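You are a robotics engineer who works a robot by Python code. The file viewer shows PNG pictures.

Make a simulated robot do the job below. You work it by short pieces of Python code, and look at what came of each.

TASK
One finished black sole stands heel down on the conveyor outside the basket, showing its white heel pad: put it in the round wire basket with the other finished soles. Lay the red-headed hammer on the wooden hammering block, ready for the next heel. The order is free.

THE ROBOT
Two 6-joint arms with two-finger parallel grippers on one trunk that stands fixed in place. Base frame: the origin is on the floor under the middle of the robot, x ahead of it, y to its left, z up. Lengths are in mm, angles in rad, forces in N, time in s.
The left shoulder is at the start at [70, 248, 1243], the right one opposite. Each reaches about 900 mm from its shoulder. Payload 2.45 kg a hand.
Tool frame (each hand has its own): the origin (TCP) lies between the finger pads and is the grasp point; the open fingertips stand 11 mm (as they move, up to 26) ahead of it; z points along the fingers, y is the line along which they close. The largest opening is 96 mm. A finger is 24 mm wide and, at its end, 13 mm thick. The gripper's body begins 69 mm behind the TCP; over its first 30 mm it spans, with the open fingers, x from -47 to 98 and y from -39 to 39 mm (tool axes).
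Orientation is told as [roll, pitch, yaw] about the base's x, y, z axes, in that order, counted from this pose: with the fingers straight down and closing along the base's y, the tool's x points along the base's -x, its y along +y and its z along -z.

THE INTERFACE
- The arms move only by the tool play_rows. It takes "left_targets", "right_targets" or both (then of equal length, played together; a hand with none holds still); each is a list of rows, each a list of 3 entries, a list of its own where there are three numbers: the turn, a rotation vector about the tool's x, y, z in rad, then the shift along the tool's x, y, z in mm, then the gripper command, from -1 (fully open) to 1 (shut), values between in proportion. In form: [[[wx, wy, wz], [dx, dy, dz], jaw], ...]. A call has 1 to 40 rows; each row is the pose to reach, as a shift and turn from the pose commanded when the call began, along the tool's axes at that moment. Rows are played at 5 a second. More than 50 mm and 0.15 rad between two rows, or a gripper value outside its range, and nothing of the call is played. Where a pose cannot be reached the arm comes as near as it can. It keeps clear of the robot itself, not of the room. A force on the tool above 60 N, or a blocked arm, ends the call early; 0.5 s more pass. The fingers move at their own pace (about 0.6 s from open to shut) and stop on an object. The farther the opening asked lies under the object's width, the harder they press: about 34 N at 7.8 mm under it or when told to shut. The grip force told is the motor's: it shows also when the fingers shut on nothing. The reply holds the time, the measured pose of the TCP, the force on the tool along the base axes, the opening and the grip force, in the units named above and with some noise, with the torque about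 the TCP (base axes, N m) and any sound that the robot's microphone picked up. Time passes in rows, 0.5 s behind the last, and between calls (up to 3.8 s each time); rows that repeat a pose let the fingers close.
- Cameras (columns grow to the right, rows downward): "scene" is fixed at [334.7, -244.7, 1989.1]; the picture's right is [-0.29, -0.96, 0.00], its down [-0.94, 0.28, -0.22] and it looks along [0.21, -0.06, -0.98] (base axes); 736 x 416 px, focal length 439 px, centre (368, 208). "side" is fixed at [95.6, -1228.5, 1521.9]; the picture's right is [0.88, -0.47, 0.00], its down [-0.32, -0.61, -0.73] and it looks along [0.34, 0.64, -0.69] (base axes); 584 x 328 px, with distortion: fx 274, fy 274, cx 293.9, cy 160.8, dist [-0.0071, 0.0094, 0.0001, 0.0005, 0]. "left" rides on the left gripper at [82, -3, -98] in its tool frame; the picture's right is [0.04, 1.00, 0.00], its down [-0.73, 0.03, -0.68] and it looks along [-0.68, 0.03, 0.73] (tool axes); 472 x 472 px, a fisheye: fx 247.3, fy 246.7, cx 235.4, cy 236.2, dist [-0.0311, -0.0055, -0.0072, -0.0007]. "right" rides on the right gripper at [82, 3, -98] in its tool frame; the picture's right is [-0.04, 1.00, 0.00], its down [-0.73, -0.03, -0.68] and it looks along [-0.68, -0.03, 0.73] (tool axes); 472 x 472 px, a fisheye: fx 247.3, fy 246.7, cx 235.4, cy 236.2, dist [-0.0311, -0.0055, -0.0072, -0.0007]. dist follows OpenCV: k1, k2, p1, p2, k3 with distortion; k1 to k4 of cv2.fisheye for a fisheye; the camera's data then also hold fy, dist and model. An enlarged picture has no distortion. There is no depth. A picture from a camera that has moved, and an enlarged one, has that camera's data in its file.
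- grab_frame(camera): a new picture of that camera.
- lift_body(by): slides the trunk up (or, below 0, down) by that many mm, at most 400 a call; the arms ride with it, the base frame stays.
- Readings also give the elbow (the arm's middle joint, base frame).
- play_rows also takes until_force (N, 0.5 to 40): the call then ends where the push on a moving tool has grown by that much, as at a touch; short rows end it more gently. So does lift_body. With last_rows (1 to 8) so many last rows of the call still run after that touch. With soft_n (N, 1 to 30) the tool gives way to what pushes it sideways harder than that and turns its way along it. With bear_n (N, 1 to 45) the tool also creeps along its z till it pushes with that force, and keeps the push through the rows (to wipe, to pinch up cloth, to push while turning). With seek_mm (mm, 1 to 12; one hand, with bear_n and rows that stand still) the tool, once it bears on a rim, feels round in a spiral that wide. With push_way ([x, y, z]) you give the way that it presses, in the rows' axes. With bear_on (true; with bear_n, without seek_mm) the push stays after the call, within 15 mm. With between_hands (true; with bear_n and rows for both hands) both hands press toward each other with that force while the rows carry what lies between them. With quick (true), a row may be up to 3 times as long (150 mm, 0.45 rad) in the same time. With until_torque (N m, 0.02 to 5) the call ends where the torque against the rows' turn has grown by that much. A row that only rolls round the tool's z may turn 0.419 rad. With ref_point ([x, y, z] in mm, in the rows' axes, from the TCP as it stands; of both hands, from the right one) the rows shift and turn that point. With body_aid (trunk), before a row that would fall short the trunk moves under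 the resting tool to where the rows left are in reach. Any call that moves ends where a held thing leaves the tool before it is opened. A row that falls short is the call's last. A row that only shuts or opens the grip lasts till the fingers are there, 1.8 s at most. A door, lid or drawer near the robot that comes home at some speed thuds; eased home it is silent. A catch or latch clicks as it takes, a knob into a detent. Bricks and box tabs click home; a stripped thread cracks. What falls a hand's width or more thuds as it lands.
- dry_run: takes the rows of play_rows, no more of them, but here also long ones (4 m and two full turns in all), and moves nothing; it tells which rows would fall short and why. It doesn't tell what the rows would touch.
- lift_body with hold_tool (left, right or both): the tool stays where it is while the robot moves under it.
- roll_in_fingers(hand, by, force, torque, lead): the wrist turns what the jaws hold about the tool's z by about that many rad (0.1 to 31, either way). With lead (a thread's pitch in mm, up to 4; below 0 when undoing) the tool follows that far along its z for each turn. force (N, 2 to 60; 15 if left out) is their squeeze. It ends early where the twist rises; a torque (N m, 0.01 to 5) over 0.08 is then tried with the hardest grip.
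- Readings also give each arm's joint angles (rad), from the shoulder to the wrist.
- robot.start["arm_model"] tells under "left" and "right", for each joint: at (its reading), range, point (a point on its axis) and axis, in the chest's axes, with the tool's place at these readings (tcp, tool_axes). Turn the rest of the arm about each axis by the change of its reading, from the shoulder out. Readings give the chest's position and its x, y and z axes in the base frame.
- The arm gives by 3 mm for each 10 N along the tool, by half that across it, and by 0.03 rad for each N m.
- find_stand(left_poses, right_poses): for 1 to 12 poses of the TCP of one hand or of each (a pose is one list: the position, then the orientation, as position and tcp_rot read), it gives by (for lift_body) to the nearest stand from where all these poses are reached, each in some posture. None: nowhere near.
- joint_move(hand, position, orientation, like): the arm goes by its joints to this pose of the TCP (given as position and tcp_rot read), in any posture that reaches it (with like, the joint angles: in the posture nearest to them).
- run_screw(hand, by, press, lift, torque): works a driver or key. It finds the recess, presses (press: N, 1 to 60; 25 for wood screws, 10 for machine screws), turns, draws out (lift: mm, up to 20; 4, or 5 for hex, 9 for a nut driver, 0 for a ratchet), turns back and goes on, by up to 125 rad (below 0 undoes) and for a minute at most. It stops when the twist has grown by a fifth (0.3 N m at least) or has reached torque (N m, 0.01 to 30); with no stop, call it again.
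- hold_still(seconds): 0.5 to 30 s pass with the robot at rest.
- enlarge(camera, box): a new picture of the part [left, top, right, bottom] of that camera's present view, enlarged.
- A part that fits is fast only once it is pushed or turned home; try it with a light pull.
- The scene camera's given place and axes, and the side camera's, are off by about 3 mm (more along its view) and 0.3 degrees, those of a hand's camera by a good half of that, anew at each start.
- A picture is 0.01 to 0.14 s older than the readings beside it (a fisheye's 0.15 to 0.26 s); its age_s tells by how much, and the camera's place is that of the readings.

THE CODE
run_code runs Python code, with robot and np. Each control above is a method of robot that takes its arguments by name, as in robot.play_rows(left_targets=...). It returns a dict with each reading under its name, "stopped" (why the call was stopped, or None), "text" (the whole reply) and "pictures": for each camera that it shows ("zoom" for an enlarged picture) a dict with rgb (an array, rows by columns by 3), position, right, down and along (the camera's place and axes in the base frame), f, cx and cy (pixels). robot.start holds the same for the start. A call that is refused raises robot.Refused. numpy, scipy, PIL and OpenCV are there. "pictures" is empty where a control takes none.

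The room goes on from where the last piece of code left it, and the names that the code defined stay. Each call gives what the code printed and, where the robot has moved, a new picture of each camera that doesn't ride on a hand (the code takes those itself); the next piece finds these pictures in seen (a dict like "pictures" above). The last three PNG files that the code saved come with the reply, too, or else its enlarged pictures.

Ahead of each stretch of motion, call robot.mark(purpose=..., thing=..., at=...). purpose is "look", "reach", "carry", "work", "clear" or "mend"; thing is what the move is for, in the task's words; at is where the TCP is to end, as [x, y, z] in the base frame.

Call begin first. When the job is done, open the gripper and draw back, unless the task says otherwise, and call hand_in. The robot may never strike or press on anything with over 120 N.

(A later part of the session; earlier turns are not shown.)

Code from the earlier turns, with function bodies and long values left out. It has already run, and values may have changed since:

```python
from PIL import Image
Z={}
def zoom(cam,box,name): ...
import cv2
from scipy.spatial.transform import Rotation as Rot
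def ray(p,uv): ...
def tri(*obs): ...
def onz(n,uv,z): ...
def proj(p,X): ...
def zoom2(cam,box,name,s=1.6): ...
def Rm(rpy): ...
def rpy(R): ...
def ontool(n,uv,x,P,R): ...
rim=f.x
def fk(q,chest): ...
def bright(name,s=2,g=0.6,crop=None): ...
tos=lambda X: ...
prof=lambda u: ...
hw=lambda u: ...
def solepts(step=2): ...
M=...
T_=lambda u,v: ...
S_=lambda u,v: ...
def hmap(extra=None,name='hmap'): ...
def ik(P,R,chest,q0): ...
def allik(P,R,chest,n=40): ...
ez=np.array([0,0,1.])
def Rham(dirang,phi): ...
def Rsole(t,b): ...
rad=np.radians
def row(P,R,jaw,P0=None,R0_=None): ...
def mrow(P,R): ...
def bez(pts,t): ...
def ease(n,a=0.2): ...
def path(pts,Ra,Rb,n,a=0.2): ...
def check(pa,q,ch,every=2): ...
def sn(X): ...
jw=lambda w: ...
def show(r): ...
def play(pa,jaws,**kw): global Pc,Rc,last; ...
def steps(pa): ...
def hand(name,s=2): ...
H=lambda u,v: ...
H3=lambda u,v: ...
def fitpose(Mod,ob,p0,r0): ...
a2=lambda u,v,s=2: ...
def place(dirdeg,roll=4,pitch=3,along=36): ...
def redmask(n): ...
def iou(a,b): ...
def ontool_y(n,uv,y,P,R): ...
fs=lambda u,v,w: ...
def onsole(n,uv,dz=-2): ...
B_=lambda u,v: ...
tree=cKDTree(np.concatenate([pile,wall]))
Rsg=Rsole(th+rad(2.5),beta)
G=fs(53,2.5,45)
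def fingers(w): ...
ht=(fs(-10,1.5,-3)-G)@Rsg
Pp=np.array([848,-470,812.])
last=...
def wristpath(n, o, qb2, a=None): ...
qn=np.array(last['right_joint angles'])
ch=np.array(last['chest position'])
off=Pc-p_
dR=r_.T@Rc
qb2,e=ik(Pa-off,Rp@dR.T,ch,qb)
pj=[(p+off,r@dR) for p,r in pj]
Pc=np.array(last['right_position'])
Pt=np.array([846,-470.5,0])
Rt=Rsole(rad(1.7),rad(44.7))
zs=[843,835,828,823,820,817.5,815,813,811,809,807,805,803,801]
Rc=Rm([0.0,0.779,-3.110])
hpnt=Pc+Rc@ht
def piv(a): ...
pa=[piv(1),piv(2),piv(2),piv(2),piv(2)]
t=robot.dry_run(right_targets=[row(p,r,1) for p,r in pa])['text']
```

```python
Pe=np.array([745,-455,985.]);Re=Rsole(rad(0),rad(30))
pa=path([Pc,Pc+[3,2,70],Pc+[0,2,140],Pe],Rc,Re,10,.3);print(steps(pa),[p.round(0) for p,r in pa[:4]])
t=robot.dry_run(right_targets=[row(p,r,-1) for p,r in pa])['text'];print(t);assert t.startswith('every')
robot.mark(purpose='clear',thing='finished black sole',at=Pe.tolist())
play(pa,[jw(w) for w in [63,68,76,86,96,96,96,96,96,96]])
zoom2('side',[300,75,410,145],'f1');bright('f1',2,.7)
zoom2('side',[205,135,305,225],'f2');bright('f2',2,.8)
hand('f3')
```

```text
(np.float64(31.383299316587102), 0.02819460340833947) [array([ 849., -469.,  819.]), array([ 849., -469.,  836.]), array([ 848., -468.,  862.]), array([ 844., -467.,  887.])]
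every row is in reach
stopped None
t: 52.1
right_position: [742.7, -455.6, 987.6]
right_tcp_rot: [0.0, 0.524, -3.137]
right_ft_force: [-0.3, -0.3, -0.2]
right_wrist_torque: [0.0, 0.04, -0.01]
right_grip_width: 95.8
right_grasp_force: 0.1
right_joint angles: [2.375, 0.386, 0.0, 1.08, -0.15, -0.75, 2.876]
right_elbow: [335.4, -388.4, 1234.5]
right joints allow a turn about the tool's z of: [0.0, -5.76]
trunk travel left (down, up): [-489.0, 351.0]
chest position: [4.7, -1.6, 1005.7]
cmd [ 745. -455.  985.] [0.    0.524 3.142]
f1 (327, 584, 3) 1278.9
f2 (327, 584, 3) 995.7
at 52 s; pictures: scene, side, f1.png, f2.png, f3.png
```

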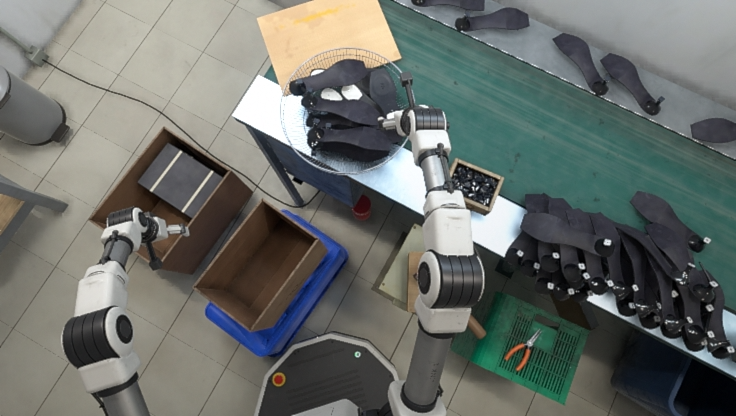

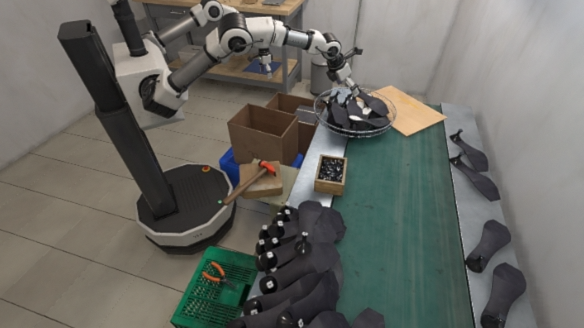

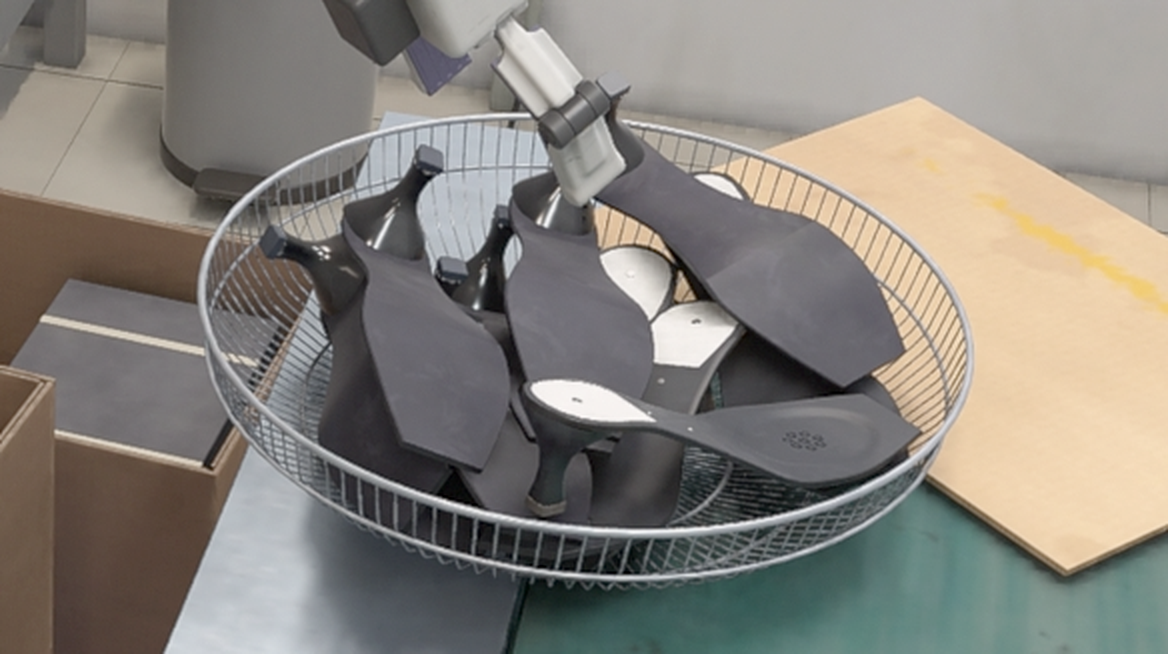

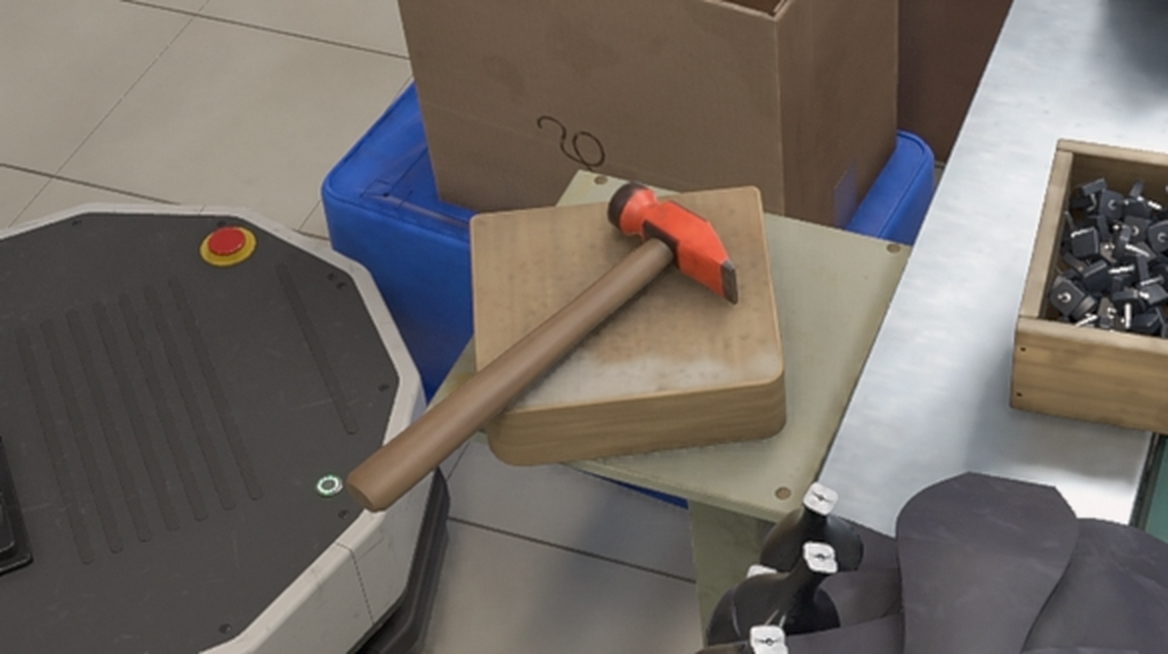

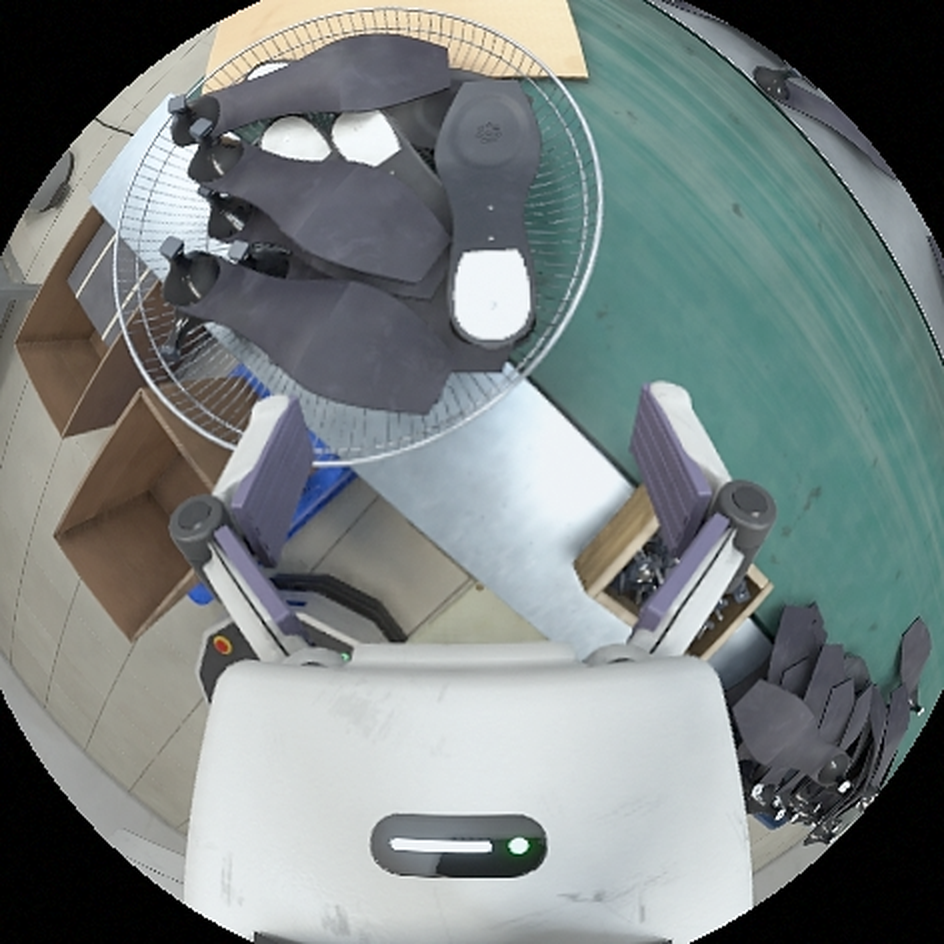

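```python
def cmp(a,cam,box,name):
    zoom2(cam,box,name);Image.fromarray((255*(np.concatenate([Z[a]['rgb'],Z[name]['rgb']],0)/255.)**.7).astype(np.uint8)).save(name+'.png')
cmp('ss17','side',[325,95,395,140],'c1');cmp('hs10','side',[215,140,295,210],'c2');cmp('pile_side','side',[245,190,355,290],'c3')
def shift(a,b,bx):
    g=lambda n:cv2.cvtColor(Z[n]['rgb'],cv2.COLOR_RGB2GRAY)
    m=cv2.matchTemplate(g(b),g(a)[bx[1]:bx[3],bx[0]:bx[2]],cv2.TM_CCOEFF_NORMED);_,v,_,l=cv2.minMaxLoc(m);return l[0]-bx[0],l[1]-bx[1],round(v,2)
print(shift('ss17','c1',(400,180,460,215)),shift('ss17','c1',(205,225,250,258)),shift('hs10','c2',(350,120,400,180)))
for nm,a,b in [('screw',(577,400),(494,305)),('tR',(921,430),(518,82)),('tL',(864,393),(464,82))]:
    X,e=tri(('f1',a2(*a)),('f3',a2(*b)));print(nm,X,e,'radius',np.linalg.norm(X[:2]-rim[:2]))
```

```text
c1 (327, 584, 3) 1987.6
c2 (327, 584, 3) 1278.9
c3 (327, 584, 3) 895.3
(0, 0, 0.99) (0, 0, 0.85) (0, 0, 1.0)
screw [ 797.909 -467.422  831.898] [0.4, 0.4] radius 152.756039474366
tR [1000.645 -497.081  764.569] [3.1, 3.1] radius 181.58493083747533
tL [1002.573 -454.592  761.197] [2.4, 2.4] radius 150.47649484383112
at 52 s; pictures: c1.png, c2.png, c3.png
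```

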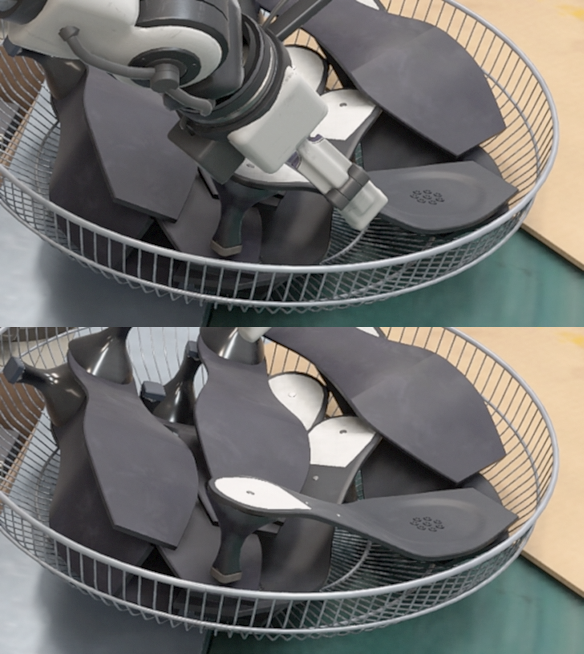

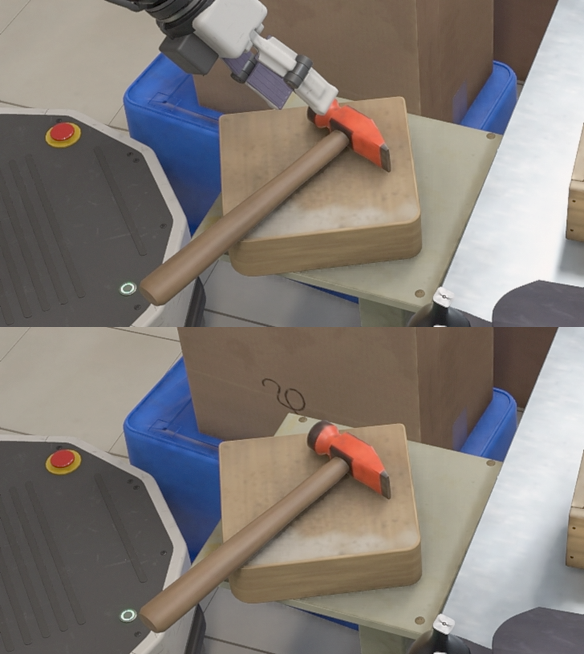

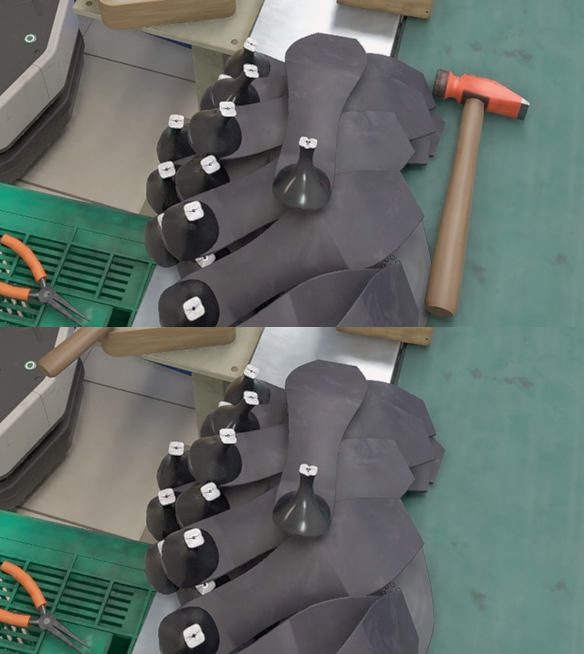

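Request:
hand_in()

```text
Handed in.
```

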